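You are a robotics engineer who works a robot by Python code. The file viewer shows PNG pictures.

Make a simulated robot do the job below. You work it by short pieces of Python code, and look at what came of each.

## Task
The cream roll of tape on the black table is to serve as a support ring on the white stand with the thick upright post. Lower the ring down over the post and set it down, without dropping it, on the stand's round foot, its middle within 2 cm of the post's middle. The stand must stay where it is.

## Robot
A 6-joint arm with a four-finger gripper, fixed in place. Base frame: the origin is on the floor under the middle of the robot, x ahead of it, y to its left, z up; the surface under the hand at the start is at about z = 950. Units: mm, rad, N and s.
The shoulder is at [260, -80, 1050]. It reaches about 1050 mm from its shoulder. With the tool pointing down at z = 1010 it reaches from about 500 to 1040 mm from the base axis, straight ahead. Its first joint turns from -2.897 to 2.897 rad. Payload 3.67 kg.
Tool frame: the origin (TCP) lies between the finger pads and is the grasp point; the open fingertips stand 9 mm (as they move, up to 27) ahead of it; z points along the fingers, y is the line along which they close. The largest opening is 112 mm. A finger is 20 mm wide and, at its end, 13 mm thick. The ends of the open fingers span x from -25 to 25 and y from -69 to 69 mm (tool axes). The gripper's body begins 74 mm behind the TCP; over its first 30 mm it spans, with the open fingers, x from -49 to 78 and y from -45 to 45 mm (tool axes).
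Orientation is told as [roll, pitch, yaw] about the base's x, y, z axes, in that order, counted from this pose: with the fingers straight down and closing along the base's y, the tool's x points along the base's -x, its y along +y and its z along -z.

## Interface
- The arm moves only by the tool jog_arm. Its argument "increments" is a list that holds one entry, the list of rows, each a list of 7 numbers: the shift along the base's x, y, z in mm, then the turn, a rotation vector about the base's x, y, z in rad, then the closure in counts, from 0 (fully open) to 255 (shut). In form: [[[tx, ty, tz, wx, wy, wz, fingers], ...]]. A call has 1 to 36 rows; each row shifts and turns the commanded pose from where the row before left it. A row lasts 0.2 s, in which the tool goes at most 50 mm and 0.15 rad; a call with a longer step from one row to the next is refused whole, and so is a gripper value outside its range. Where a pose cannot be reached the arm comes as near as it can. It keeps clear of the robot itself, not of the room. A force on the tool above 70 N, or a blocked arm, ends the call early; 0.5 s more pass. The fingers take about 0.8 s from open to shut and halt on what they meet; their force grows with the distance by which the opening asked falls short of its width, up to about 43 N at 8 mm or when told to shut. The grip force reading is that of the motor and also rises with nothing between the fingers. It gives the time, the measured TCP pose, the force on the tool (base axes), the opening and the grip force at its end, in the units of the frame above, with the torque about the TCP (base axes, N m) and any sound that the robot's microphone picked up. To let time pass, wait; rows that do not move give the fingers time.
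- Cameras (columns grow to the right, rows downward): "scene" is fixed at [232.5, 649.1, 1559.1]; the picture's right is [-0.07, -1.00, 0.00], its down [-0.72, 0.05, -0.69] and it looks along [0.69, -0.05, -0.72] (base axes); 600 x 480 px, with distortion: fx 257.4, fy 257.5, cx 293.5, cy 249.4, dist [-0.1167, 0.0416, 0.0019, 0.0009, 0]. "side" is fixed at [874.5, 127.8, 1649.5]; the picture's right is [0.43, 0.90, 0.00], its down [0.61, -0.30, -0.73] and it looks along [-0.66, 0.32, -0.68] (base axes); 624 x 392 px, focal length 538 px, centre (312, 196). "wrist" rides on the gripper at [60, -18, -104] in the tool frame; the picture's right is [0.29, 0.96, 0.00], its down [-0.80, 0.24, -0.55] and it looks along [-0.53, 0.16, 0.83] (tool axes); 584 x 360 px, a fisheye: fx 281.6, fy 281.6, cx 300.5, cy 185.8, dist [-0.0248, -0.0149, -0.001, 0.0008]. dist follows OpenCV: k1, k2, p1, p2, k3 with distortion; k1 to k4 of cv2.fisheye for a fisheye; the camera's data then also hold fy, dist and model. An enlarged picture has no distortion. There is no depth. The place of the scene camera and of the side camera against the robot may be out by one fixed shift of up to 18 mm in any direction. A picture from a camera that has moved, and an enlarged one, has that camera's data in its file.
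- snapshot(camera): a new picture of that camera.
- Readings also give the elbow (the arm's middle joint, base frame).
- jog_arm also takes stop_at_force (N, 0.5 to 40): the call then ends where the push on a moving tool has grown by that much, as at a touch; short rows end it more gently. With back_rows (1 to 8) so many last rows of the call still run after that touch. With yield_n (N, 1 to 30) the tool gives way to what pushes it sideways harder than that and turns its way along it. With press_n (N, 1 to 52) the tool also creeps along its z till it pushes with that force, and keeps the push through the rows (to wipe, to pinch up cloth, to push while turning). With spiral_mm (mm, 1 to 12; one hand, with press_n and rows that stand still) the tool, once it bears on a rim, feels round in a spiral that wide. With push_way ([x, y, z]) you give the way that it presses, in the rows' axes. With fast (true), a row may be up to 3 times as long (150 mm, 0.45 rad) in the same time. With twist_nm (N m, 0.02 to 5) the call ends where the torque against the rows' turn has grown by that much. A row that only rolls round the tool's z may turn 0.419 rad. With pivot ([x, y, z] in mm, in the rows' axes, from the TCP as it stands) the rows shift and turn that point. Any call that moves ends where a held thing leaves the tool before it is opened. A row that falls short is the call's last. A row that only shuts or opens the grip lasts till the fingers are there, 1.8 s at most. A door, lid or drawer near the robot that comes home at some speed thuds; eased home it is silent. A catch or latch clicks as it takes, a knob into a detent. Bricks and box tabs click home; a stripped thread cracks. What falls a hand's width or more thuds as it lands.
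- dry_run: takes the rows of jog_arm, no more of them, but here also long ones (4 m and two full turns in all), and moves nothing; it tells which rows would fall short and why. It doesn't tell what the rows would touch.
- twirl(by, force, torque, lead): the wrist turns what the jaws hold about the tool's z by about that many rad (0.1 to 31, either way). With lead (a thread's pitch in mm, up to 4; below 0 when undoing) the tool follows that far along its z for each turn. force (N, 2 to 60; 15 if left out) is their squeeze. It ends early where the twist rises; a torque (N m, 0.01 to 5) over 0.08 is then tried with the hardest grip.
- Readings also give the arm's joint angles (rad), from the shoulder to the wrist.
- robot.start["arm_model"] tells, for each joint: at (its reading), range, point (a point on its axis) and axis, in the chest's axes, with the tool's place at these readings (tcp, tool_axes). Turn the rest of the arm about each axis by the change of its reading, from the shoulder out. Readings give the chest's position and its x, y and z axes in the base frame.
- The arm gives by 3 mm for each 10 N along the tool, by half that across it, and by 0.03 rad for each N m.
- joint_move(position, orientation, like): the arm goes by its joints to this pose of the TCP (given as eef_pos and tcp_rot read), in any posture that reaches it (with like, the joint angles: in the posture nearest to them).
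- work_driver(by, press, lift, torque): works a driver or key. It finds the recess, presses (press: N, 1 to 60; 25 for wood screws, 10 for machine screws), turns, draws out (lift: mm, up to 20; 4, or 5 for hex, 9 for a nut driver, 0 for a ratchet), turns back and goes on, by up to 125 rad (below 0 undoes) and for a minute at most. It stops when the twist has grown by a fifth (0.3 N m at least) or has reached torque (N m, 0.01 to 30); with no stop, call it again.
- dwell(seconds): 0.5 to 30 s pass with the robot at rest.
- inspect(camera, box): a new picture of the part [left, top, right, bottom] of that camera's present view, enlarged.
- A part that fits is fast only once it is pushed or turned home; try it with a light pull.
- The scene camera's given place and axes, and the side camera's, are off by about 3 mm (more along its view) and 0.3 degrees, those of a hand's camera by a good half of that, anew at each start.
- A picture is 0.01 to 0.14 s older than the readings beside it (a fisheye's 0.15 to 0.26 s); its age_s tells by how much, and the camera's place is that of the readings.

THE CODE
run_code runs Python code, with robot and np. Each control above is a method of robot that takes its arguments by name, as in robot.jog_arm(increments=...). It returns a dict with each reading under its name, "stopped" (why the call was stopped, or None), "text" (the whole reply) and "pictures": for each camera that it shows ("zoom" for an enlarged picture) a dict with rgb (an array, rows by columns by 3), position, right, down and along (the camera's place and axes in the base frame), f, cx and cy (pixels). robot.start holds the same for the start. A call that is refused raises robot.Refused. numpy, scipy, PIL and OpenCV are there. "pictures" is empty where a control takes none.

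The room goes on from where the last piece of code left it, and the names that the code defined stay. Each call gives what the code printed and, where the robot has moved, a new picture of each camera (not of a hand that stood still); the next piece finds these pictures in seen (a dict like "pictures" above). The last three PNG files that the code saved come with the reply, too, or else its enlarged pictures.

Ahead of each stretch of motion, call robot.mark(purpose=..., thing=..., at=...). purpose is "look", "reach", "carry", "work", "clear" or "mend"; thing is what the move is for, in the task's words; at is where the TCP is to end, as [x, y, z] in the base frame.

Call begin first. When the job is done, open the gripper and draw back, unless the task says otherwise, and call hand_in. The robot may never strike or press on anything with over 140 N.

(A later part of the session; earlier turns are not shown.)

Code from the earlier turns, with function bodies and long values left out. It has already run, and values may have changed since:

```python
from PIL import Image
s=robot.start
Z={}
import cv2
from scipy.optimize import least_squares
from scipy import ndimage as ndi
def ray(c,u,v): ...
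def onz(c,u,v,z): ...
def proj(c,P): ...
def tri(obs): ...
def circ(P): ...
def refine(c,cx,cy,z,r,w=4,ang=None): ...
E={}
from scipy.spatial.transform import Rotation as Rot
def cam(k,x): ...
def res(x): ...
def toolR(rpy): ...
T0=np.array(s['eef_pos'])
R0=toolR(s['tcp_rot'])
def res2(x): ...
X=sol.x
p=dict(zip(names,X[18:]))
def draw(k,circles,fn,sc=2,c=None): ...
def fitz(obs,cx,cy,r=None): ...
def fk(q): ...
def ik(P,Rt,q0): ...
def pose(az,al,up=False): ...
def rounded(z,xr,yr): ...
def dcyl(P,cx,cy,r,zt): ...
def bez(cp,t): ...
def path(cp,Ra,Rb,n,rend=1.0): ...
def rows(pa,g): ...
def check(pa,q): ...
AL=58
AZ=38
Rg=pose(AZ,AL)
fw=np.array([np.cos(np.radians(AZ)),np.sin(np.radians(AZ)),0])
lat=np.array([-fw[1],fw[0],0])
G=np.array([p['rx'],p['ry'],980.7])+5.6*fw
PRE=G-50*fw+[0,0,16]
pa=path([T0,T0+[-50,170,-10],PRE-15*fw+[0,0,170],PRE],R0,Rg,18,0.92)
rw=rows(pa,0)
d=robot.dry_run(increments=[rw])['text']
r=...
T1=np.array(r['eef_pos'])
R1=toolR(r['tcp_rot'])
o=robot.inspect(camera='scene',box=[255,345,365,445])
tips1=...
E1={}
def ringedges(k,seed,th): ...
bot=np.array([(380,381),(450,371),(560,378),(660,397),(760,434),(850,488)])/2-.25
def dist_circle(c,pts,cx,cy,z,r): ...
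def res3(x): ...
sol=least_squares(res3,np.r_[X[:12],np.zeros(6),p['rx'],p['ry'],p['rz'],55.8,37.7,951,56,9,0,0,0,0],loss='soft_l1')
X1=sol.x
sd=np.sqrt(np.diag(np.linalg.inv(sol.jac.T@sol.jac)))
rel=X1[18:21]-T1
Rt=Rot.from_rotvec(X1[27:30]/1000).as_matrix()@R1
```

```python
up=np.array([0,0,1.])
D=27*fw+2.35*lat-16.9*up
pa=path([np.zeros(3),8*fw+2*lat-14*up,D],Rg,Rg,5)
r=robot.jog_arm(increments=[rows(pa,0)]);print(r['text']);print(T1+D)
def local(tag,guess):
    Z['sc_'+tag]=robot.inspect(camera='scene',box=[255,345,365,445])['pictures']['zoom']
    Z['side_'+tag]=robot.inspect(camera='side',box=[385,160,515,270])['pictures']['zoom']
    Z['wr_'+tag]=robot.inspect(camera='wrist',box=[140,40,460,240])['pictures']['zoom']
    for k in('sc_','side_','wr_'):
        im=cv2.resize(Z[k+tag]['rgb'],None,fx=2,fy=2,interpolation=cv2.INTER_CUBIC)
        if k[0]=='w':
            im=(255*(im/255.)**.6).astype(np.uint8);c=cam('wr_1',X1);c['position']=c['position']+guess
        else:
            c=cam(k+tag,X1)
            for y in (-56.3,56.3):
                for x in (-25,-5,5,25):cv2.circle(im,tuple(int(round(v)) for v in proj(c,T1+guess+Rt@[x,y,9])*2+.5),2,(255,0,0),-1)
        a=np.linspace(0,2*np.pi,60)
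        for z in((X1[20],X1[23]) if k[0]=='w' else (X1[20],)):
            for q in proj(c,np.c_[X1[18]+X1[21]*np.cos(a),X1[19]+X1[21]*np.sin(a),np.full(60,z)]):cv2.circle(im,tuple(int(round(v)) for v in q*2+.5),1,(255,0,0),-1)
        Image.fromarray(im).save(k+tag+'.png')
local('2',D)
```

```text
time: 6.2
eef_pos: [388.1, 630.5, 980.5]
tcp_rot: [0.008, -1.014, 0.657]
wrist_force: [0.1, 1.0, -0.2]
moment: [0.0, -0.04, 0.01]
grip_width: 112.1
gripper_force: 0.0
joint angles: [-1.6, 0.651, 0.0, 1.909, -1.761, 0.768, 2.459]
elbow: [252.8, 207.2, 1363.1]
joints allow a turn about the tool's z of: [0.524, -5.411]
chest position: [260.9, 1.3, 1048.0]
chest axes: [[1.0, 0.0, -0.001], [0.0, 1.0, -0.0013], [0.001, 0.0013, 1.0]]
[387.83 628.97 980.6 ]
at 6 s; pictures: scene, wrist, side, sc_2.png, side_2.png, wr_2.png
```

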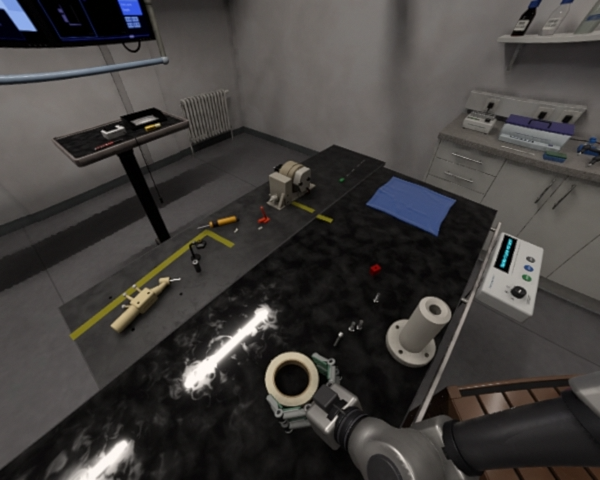

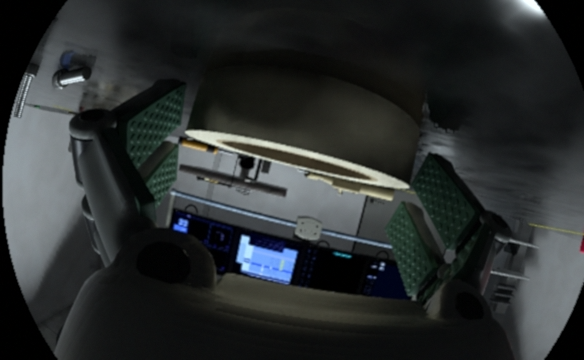

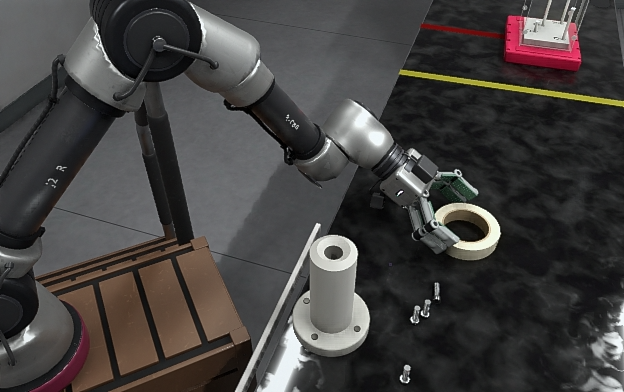

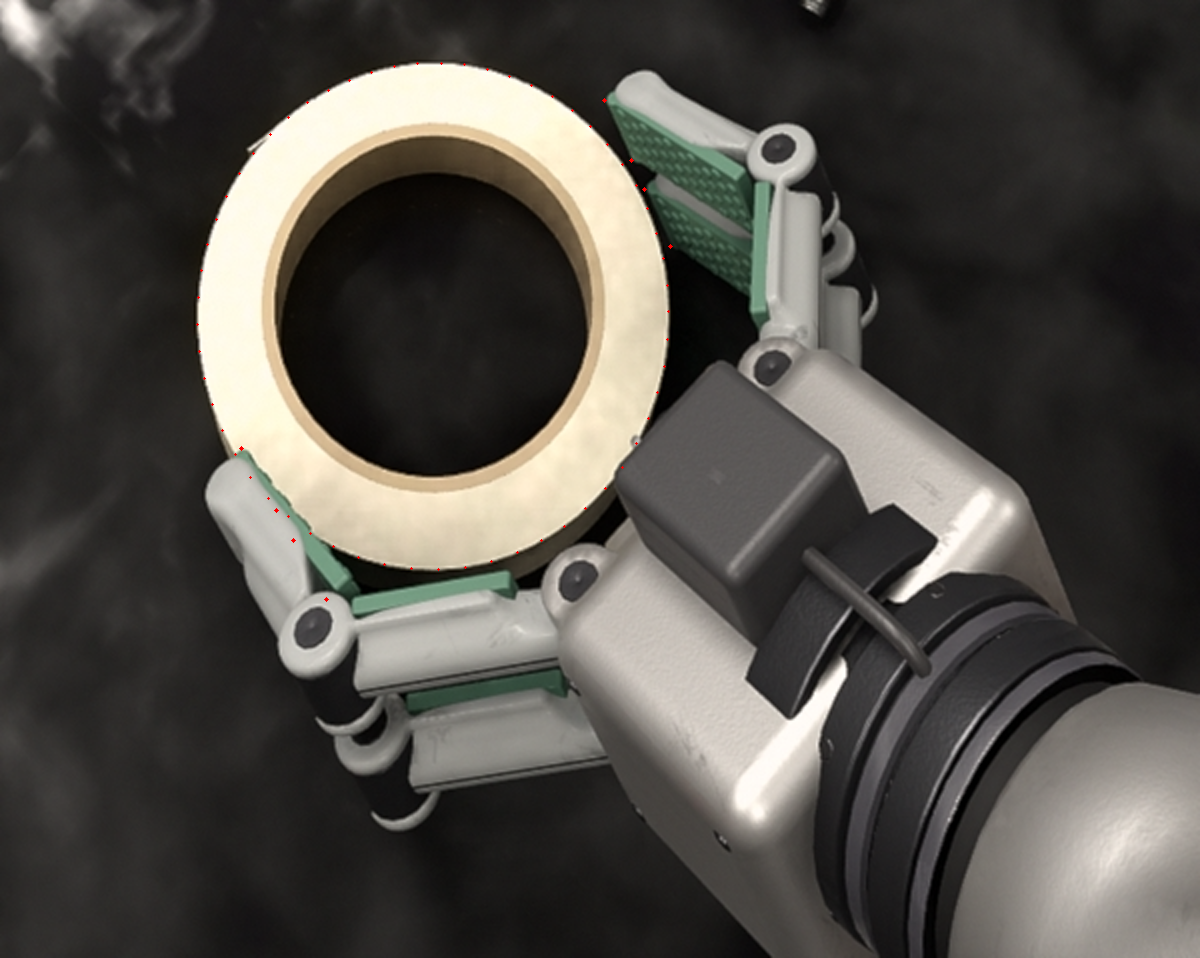

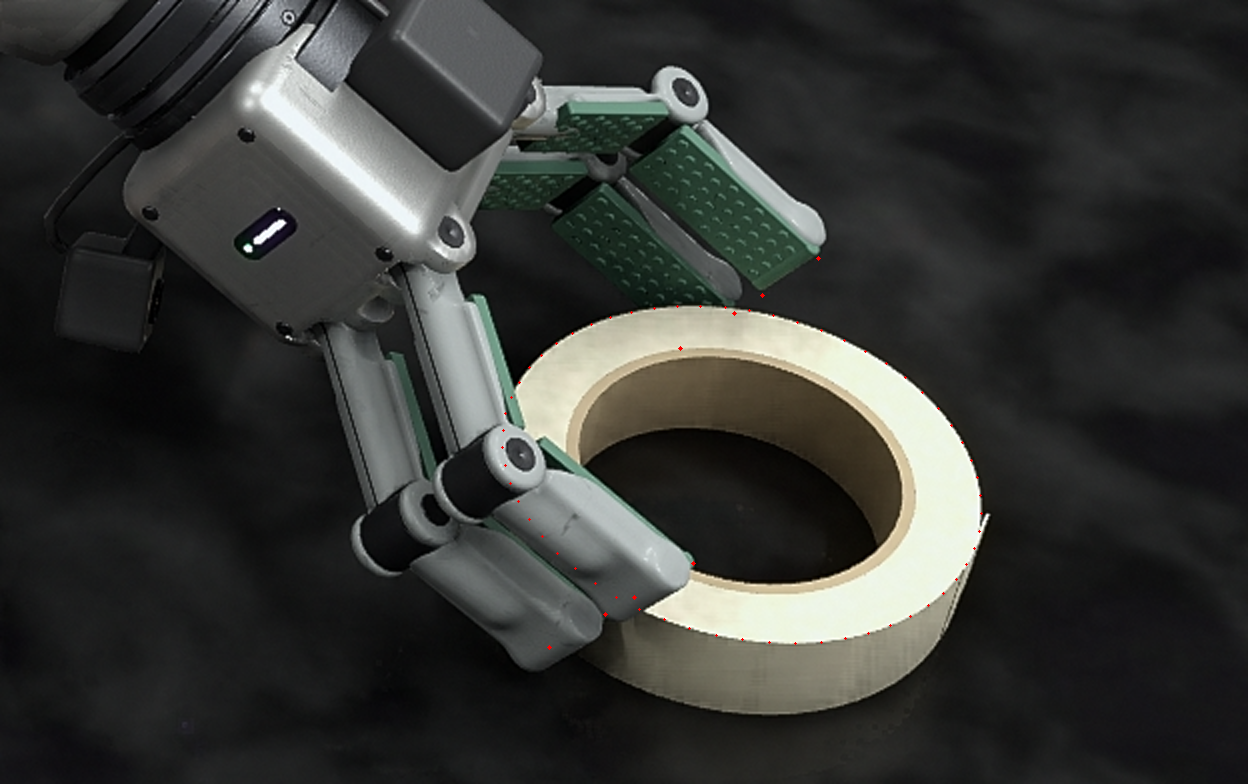

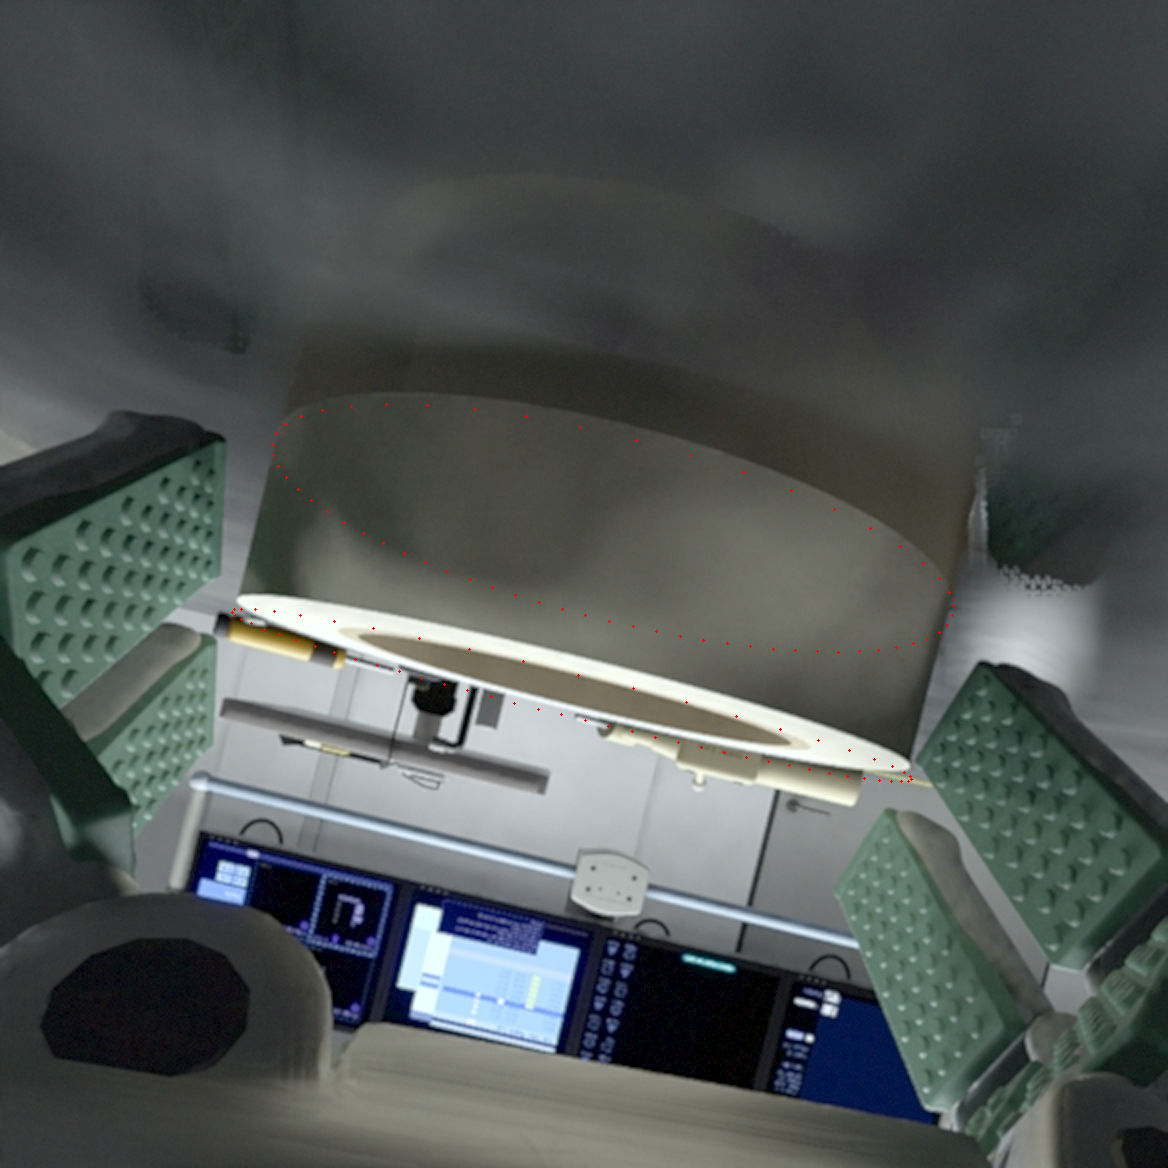

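```python
c=cam('wr_1',X1);c['rgb']=Z['wr_2']['rgb'];c['position']=c['position']+D
y=np.array([0.7,0.5,-1.6])
for w in(3,2):
    pts=refine(c,X1[18]+y[0],X1[19]+y[1],X1[20]+y[2],X1[21],w=w,ang=np.radians(np.linspace(38+95,38+265,90)))
    q=least_squares(lambda y:dist_circle(c,pts,X1[18]+y[0],X1[19]+y[1],X1[20]+y[2],X1[21]),y,loss='soft_l1',f_scale=.3);y=q.x
    print(y@fw,y@lat,y[2],np.std(q.fun),len(pts))
```

```text
0.8389397960235961 -0.176218006246958 -1.9359871408152172 0.18678843142331952 90
1.046256381653203 -0.15711359482756976 -1.9588472141654618 0.21613619347351062 90
at 6 s; pictures: none, as the robot has not moved
```

```python
D2=28.5*fw-0.15*lat-1.7*up
pa=path([np.zeros(3),10*fw-1.7*up,D2],Rg,Rg,7)
r=robot.jog_arm(increments=[rows(pa,0)],stop_at_force=8);print(r['text'])
local('3',D-y+D2)
```

```text
time: 8.2
eef_pos: [413.0, 647.5, 980.2]
tcp_rot: [0.008, -1.014, 0.657]
wrist_force: [0.5, 0.4, -0.7]
moment: [-0.04, -0.02, 0.03]
grip_width: 112.1
gripper_force: 0.1
joint angles: [-1.56, 0.682, 0.0, 1.848, -1.768, 0.742, 2.424]
elbow: [263.7, 220.7, 1357.5]
joints allow a turn about the tool's z of: [0.524, -5.411]
chest position: [260.9, 1.3, 1048.0]
chest axes: [[1.0, 0.0, -0.0011], [0.0, 1.0, -0.0014], [0.0011, 0.0014, 1.0]]
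at 8 s; pictures: scene, wrist, side, sc_3.png, side_3.png, wr_3.png
```

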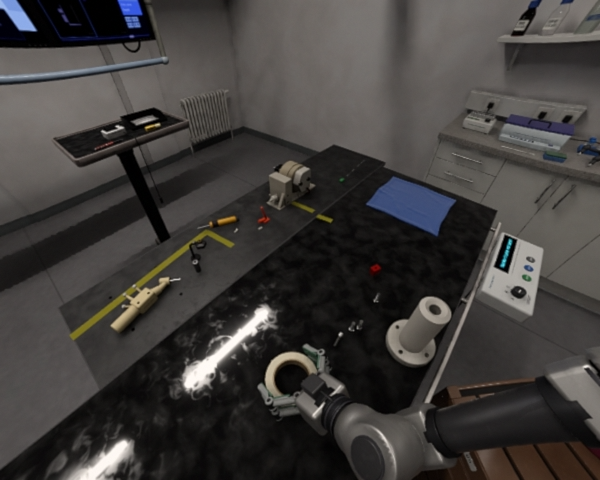

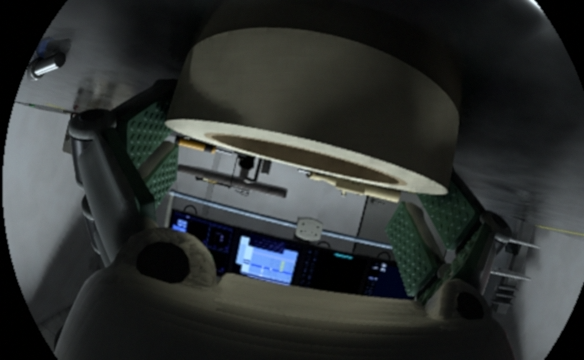

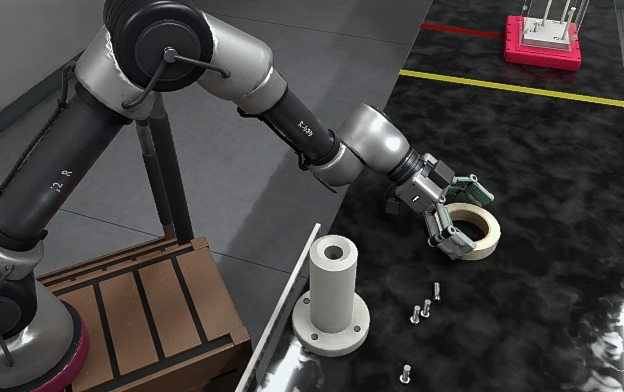

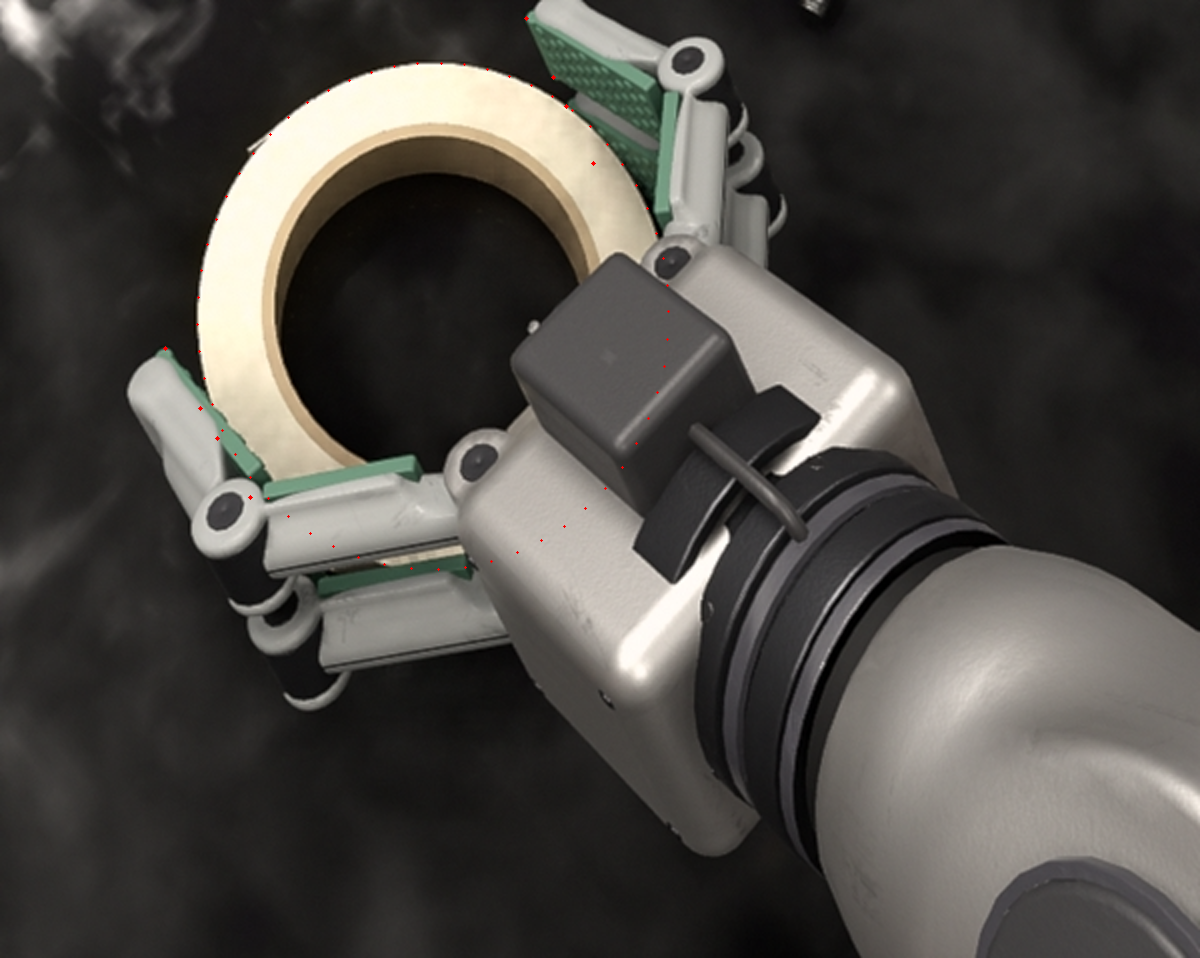

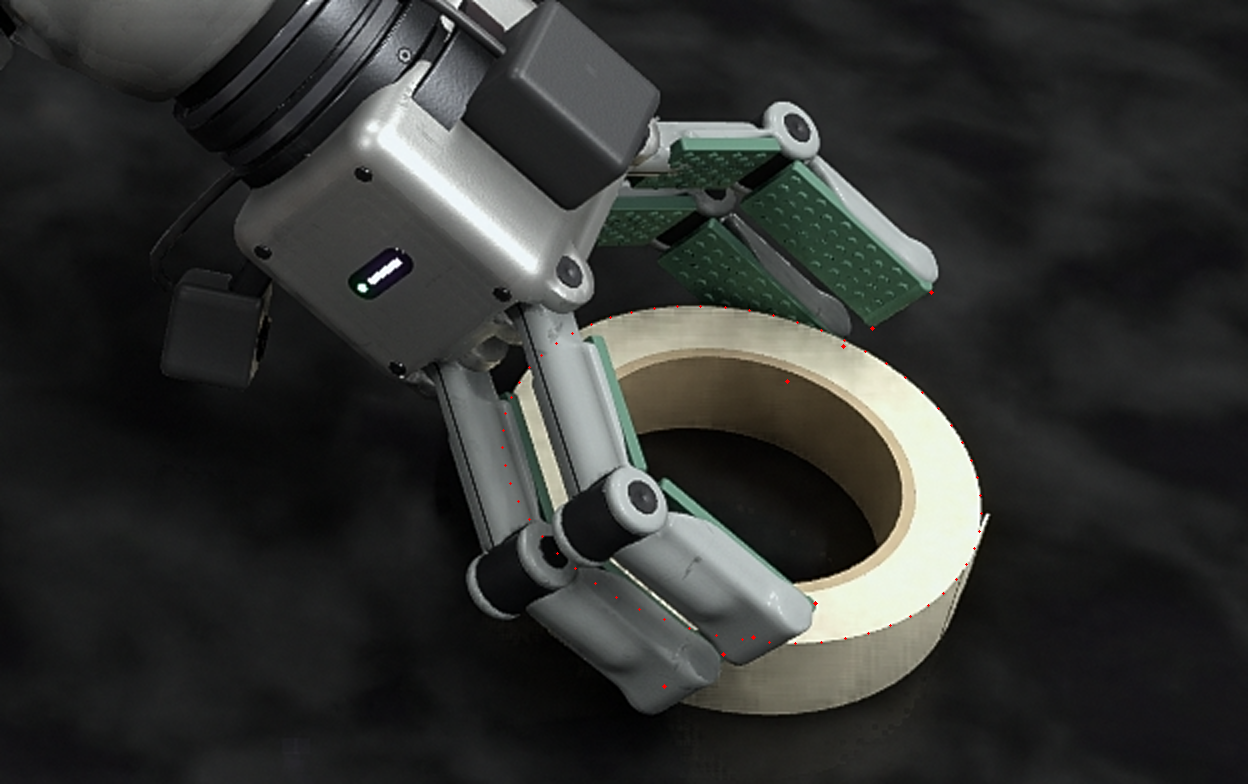

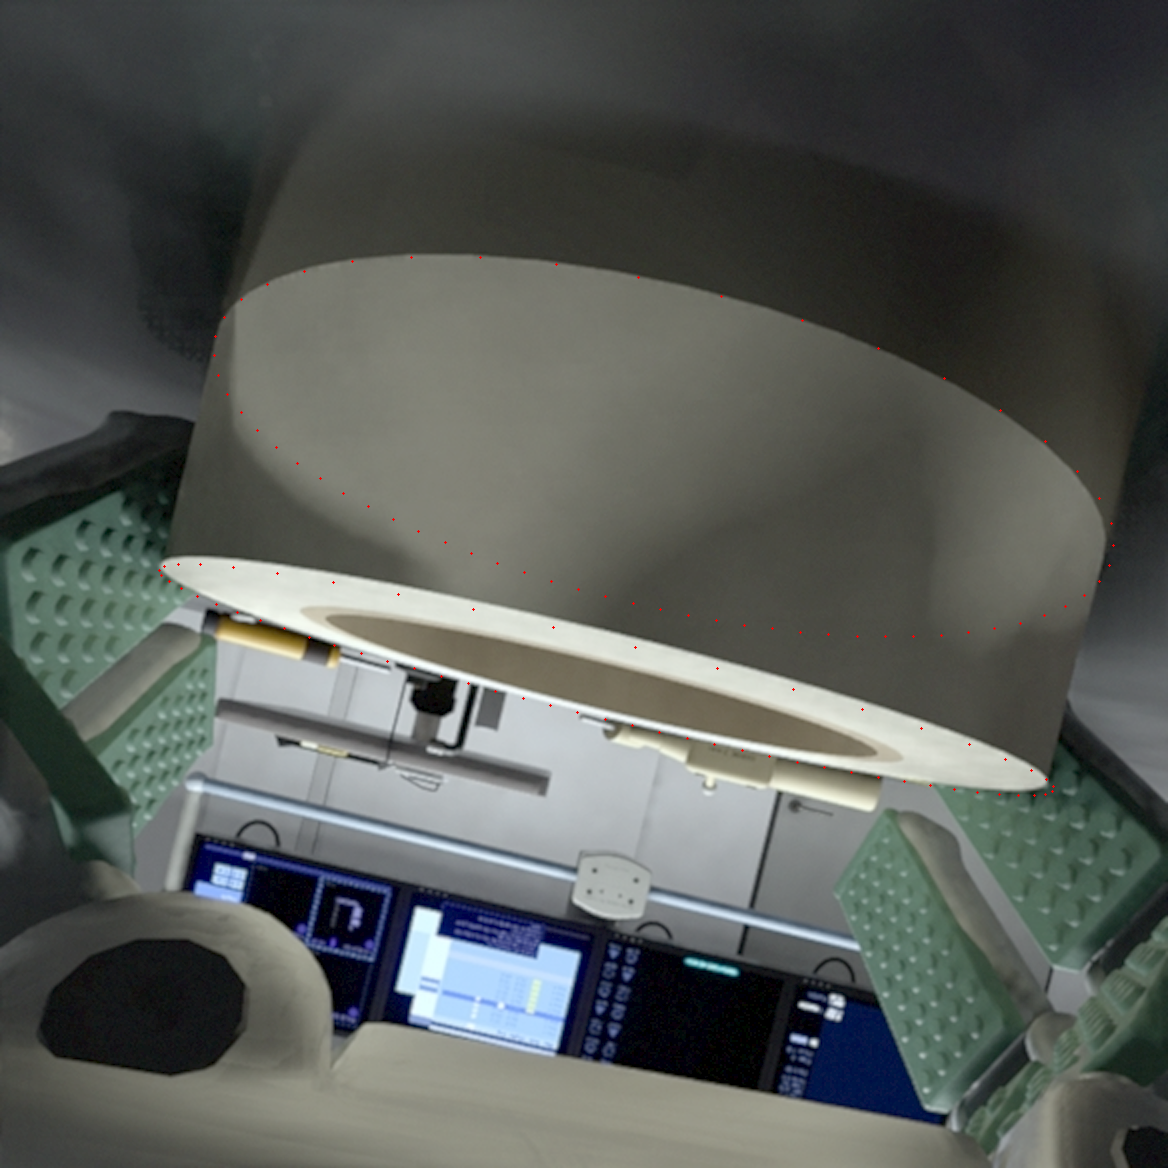

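```python
GR=20
r=robot.jog_arm(increments=[[[0,0,0,0,0,0,GR]]]);print(r['text'])
local('4',D-y+D2+1.5*up)
```

```text
time: 9.1
eef_pos: [412.8, 647.6, 980.7]
tcp_rot: [0.0, -1.014, 0.664]
wrist_force: [0.3, 1.0, 0.4]
mean force: [-0.03, -0.2, 0.06]
moment: [-0.03, 0.08, -0.01]
grip_width: 109.8
gripper_force: 29.9
joint angles: [-1.562, 0.684, 0.0, 1.847, -1.765, 0.745, 2.417]
elbow: [264.1, 221.5, 1352.3]
joints allow a turn about the tool's z of: [0.524, -5.411]
chest position: [260.9, 1.3, 1048.0]
chest axes: [[1.0, 0.0, -0.001], [0.0, 1.0, -0.0014], [0.001, 0.0014, 1.0]]
at 9 s; pictures: scene, wrist, side, sc_4.png, side_4.png, wr_4.png
```

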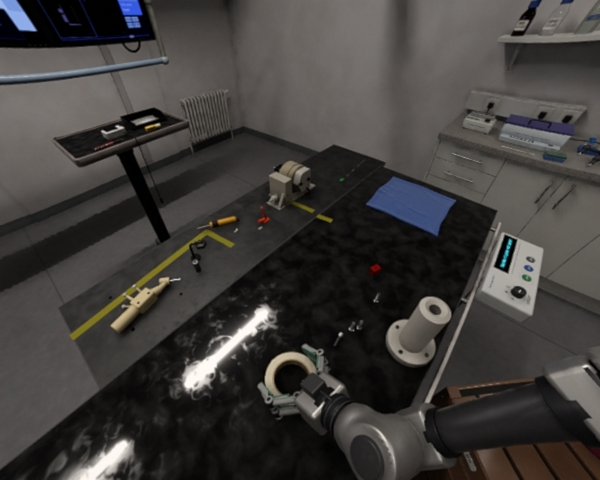

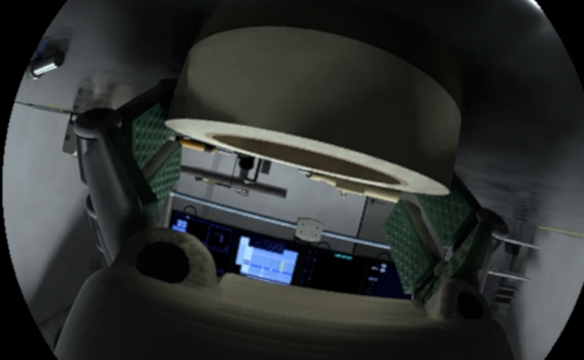

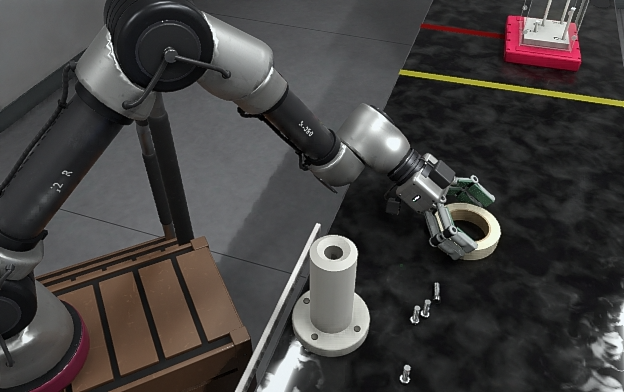

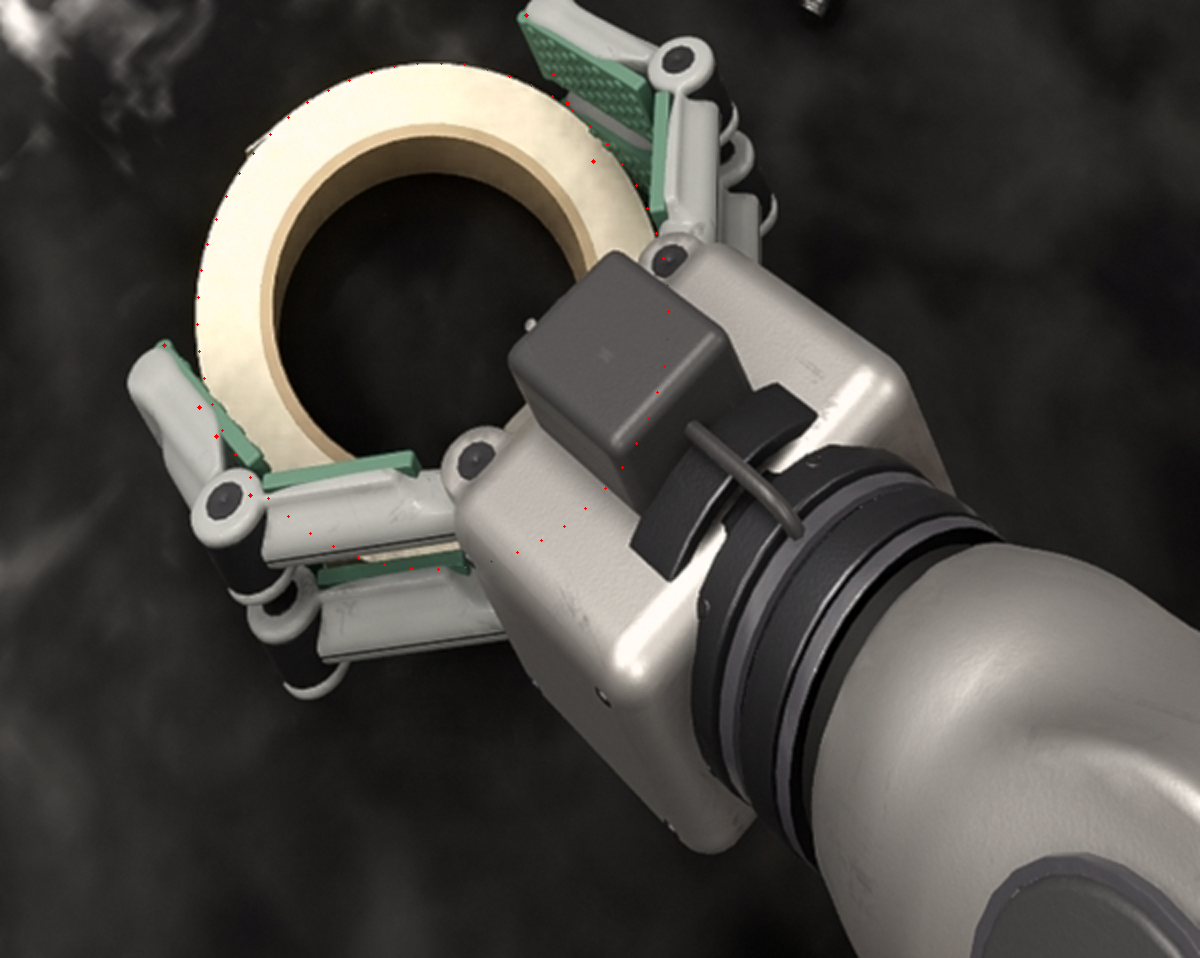

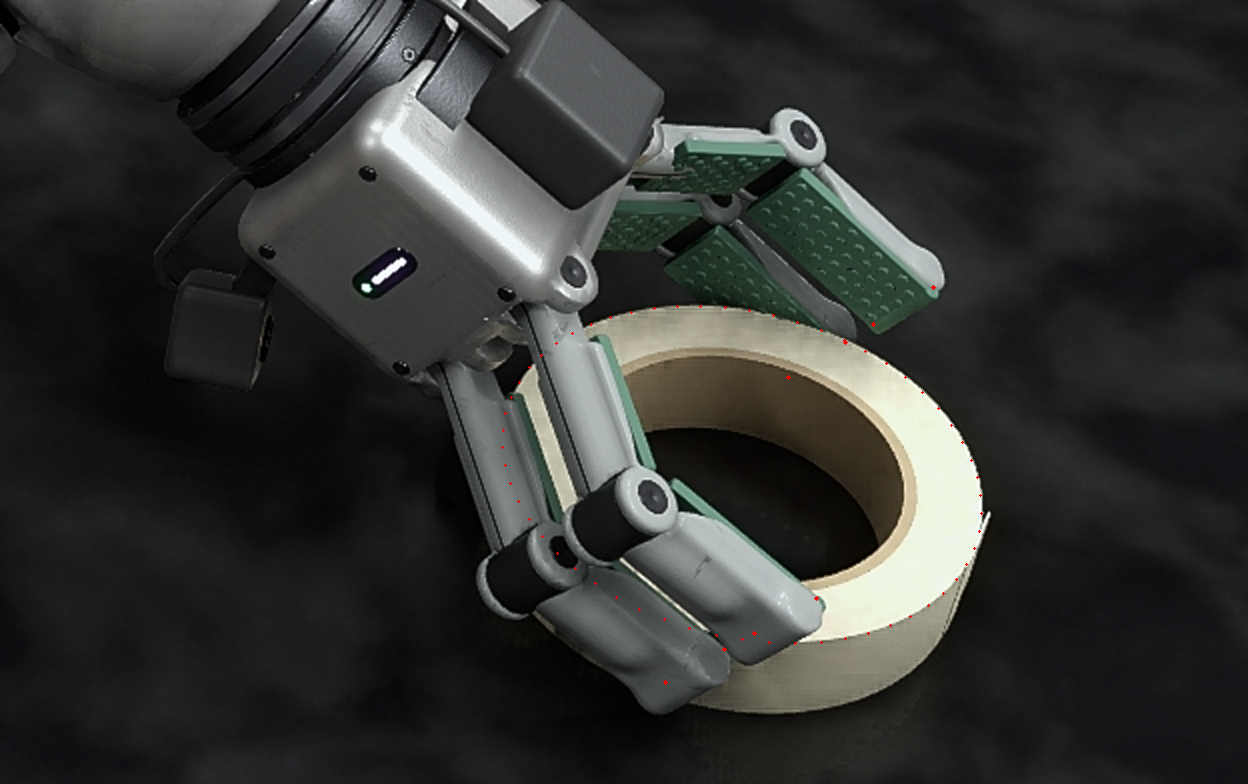

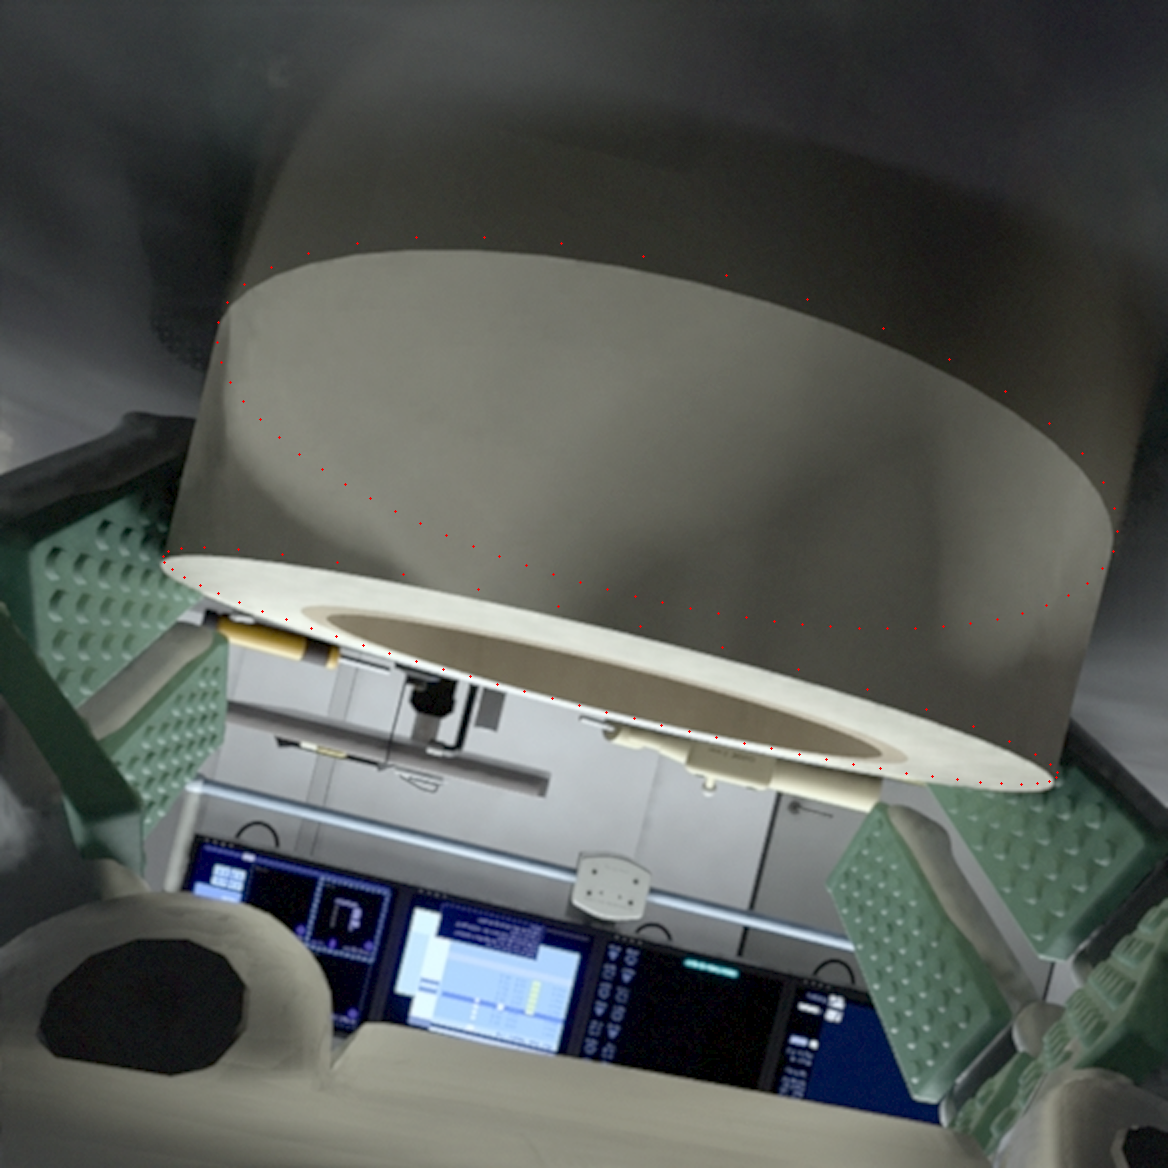

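```python
ca,cb=cam('sc_4',X1),cam('side_4',X1)
RC=np.array([X1[18],X1[19]+.5,X1[23]])
for n,a,b in [('box corner -y',(614,252),(577,206)),('box corner +y',(508,358),(662,108)),('knuckle cap',(669,260),(573,271)),('prox pad -y',(653,222),(606,337)),('prox pad +y',(416,453),(677,150)),('mid joint -y',(678,60),(651,495)),('mid joint +y',(225,497),(802,133))]:
    P,e=tri([(ca,a[0]/2,a[1]/2),(cb,b[0]/2,b[1]/2)]);q=P-RC;print(n,round(q@fw,1),round(q@lat,1),round(q[2],1),'dist',round(np.hypot(*q[:2]),1),e)
T4=T1+D-y+D2+0.7*up+0.7*lat
print('TCP rel ring',(T4-RC)@fw,(T4-RC)@lat,(T4-RC)[2])
# small bead in front of the box: start view and present view, in the tool frame
def intool(c,T,Rm):
    c=dict(c);c['position']=Rm.T@(c['position']-T)
    for a in('right','down','along'):c[a]=Rm.T@c[a]
    return c
P,e=tri([(intool(cam('side_f',X),T0,R0),237/2,212/2),(intool(ca,T4,Rg),530/2,325/2)]);q=T4+Rg@P-RC;print('bead',P,e,q@fw,q@lat,q[2])
# post by the local calibration too
for XX in (X,X1):
    for k in('side_st','sc_st'):print(k,np.array(circ(onz(cam(k,XX),*E['ptop',k].T,1110))))
AZ2=8;Rp=pose(AZ2,AL);fw2=np.array([np.cos(np.radians(AZ2)),np.sin(np.radians(AZ2)),0]);lat2=np.array([-fw2[1],fw2[0],0])
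Tn=np.array(r['eef_pos'])
OV=np.array([p['px'],p['py'],1116.5+31+18])+7*fw2
pa=path([Tn,Tn+[0,0,150],Tn+[10,-40,235],OV+[-20,130,25],OV],Rg,Rp,20,0.95)
check(pa,r['joint angles'])
a=np.linspace(0,6.28,40)
print([round(dcyl(P-8.5*fw2+np.c_[56*np.cos(a),56*np.sin(a),np.full(40,-31)],p['px'],p['py'],31,1117)) for P,_ in pa])
rw=rows(pa,GR);print(robot.dry_run(increments=[rw+[[0,0,-165,0,0,0,GR],[*(-40*fw2),0,0,0,0],[*(-30*fw2+120*up),0,0,0,0]]])['text'])
```

```text
box corner -y -43.0 -18.7 105.9 dist 46.9 [np.float64(5.1), np.float64(5.1)]
box corner +y -39.0 13.7 112.0 dist 41.4 [np.float64(0.1), np.float64(0.1)]
knuckle cap -44.5 -28.3 93.7 dist 52.8 [np.float64(0.1), np.float64(0.1)]
prox pad -y -34.1 -34.4 82.8 dist 48.4 [np.float64(0.9), np.float64(0.9)]
prox pad +y -35.0 33.9 85.0 dist 48.7 [np.float64(1.0), np.float64(1.0)]
mid joint -y -11.7 -67.8 72.9 dist 68.8 [np.float64(0.1), np.float64(0.1)]
mid joint +y -11.7 66.6 74.0 dist 67.7 [np.float64(0.4), np.float64(0.4)]
TCP rel ring 6.567951014865384 0.3167196136410259 30.962529960623442
bead [-48.4    6.97 -83.54] [np.float64(0.2), np.float64(0.2)] -38.62730083027575 7.287347708167187 116.27641153428033
side_st [465.32 351.69  30.9    0.09]
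sc_st [465.35 351.66  30.92   0.07]
side_st [464.69 352.75  30.94   0.1 ]
sc_st [462.95 352.88  31.01   0.08]
[413. 648. 981.] [-1.56  0.69 -0.    1.84 -1.76  0.74  2.41] post 177 arm 135 low 4 elb [ 264.  220. 1352.]
[413. 648. 983.] [-1.56  0.68 -0.    1.84 -1.75  0.74  2.41] post 178 arm 137 low 6 elb [ 263.  219. 1353.]
[413. 648. 992.] [-1.57  0.67  0.    1.83 -1.72  0.75  2.38] post 179 arm 141 low 15 elb [ 262.  216. 1356.]
[ 413.  647. 1005.] [-1.57  0.66 -0.    1.82 -1.67  0.76  2.33] post 181 arm 148 low 28 elb [ 259.  212. 1360.]
[ 413.  646. 1023.] [-1.59  0.64 -0.    1.8  -1.6   0.78  2.28] post 180 arm 157 low 46 elb [ 256.  206. 1365.]
[ 414.  644. 1046.] [-1.6   0.62  0.    1.77 -1.52  0.81  2.21] post 178 arm 168 low 69 elb [ 252.  198. 1372.]
[ 415.  640. 1072.] [-1.61  0.59 -0.    1.75 -1.44  0.85  2.14] post 175 arm 182 low 95 elb [ 249.  189. 1379.]
[ 417.  632. 1100.] [-1.62  0.56 -0.    1.72 -1.36  0.89  2.07] post 167 arm 196 low 123 elb [ 246.  178. 1388.]
[ 420.  618. 1129.] [-1.63  0.52  0.    1.71 -1.3   0.94  2.02] post 155 arm 209 low 152 elb [ 245.  164. 1398.]
[ 425.  597. 1155.] [-1.64  0.46 -0.    1.72 -1.25  0.99  1.99] post 139 arm 219 low 178 elb [ 245.  146. 1410.]
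[ 431.  568. 1173.] [-1.64  0.4  -0.    1.77 -1.23  1.03  1.98] post 120 arm 224 low 196 elb [ 246.  123. 1423.]
[ 438.  535. 1182.] [-1.63  0.34 -0.    1.84 -1.21  1.06  2.  ] post 94 arm 221 low 205 elb [ 249.   99. 1435.]
[ 445.  502. 1185.] [-1.63  0.28  0.    1.91 -1.21  1.08  2.03] post 67 arm 213 low 208 elb [ 251.   77. 1445.]
[ 451.  471. 1184.] [-1.63  0.23  0.    1.99 -1.2   1.1   2.07] post 45 arm 204 low 207 elb [ 253.   56. 1453.]
[ 457.  442. 1181.] [-1.62  0.18 -0.    2.06 -1.2   1.11  2.1 ] post 38 arm 195 low 204 elb [ 254.   37. 1459.]
[ 462.  416. 1177.] [-1.61  0.14 -0.    2.12 -1.2   1.12  2.14] post 34 arm 187 low 200 elb [ 256.   21. 1463.]
[ 466.  394. 1173.] [-1.61  0.11 -0.    2.18 -1.2   1.12  2.16] post 30 arm 181 low 196 elb [ 257.    7. 1466.]
[ 469.  376. 1170.] [-1.61  0.08  0.    2.22 -1.2   1.13  2.18] post 27 arm 177 low 193 elb [ 257.   -5. 1468.]
[ 471.  363. 1168.] [-1.6   0.06 -0.    2.25 -1.2   1.13  2.2 ] post 28 arm 175 low 191 elb [ 258.  -14. 1470.]
[ 472.  355. 1166.] [-1.6   0.05  0.    2.27 -1.2   1.13  2.2 ] post 32 arm 173 low 189 elb [ 258.  -20. 1471.]
[ 472.  353. 1166.] [-1.6   0.04  0.    2.28 -1.2   1.13  2.21] post 34 arm 173 low 189 elb [ 259.  -22. 1471.]
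[214, 214, 214, 214, 213, 210, 206, 198, 184, 162, 135, 105, 75, 49, 33, 29, 25, 22, 24, 28, 29]
every row is in reach
at 9 s; pictures: scene, wrist, side
```

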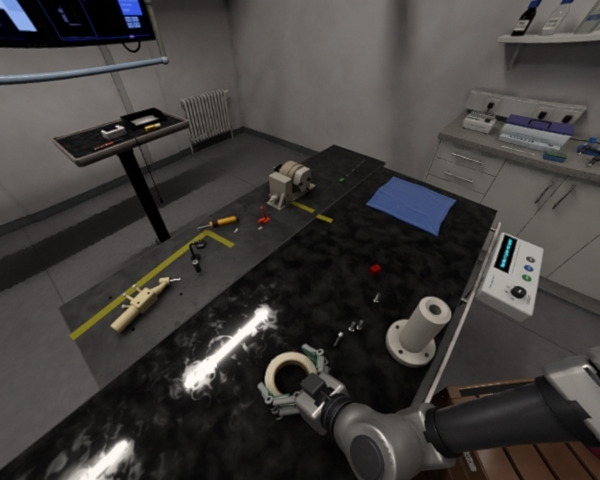

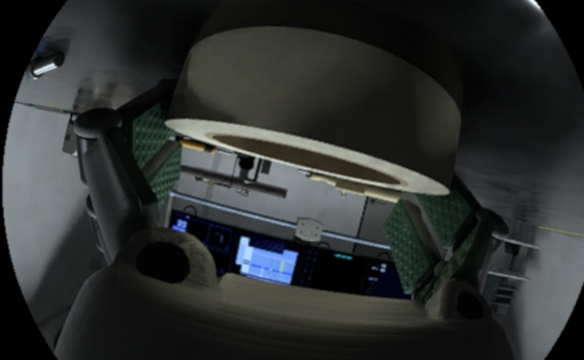

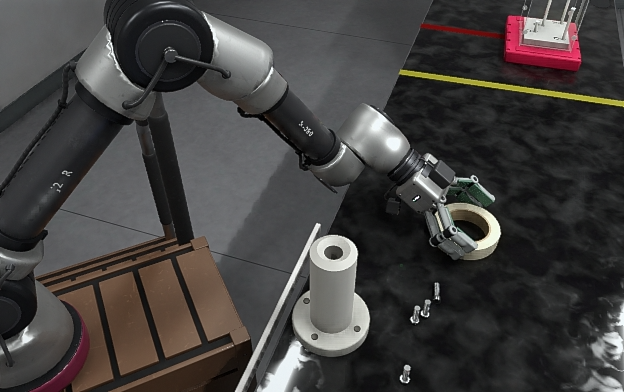

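```python
OV=np.array([p['px'],p['py'],1116.5+31+16])+6*fw2
pa=path([Tn,Tn+[0,0,150],Tn+[10,-40,235],OV+[-20,130,28],OV],Rg,Rp,20,0.95)
robot.mark(purpose='carry',thing='cream roll of tape',at=[OV[0],OV[1],1002.0])
r=robot.jog_arm(increments=[rows(pa,GR)]);print(r['text']);print(OV)
def look(tag):
    Z['sc_'+tag]=robot.inspect(camera='scene',box=[375,255,500,380])['pictures']['zoom']
    Z['side_'+tag]=robot.inspect(camera='side',box=[240,160,420,365])['pictures']['zoom']
    Z['wr_'+tag]=robot.inspect(camera='wrist',box=[140,0,480,240])['pictures']['zoom']
    for k in('sc_','side_','wr_'):
        im=cv2.resize(Z[k+tag]['rgb'],None,fx=2,fy=2,interpolation=cv2.INTER_CUBIC)
        Image.fromarray(im).save(k+tag+'.png')
look('5')
```

```text
time: 13.4
eef_pos: [469.1, 351.5, 1163.8]
tcp_rot: [-0.001, -1.014, 0.136]
wrist_force: [0.2, -0.1, -1.5]
moment: [0.02, -0.03, -0.01]
grip_width: 109.8
gripper_force: 29.9
joint angles: [-1.609, 0.042, 0.0, 2.285, -1.201, 1.133, 2.215]
elbow: [258.3, -21.3, 1469.2]
joints allow a turn about the tool's z of: [0.698, -5.236]
chest position: [261.3, 1.4, 1048.0]
chest axes: [[1.0, 0.0, -0.0011], [0.0, 1.0, -0.0005], [0.0011, 0.0005, 1.0]]
[ 471.25  352.5  1163.5 ]
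at 13 s; pictures: scene, wrist, side, sc_5.png, side_5.png, wr_5.png
```

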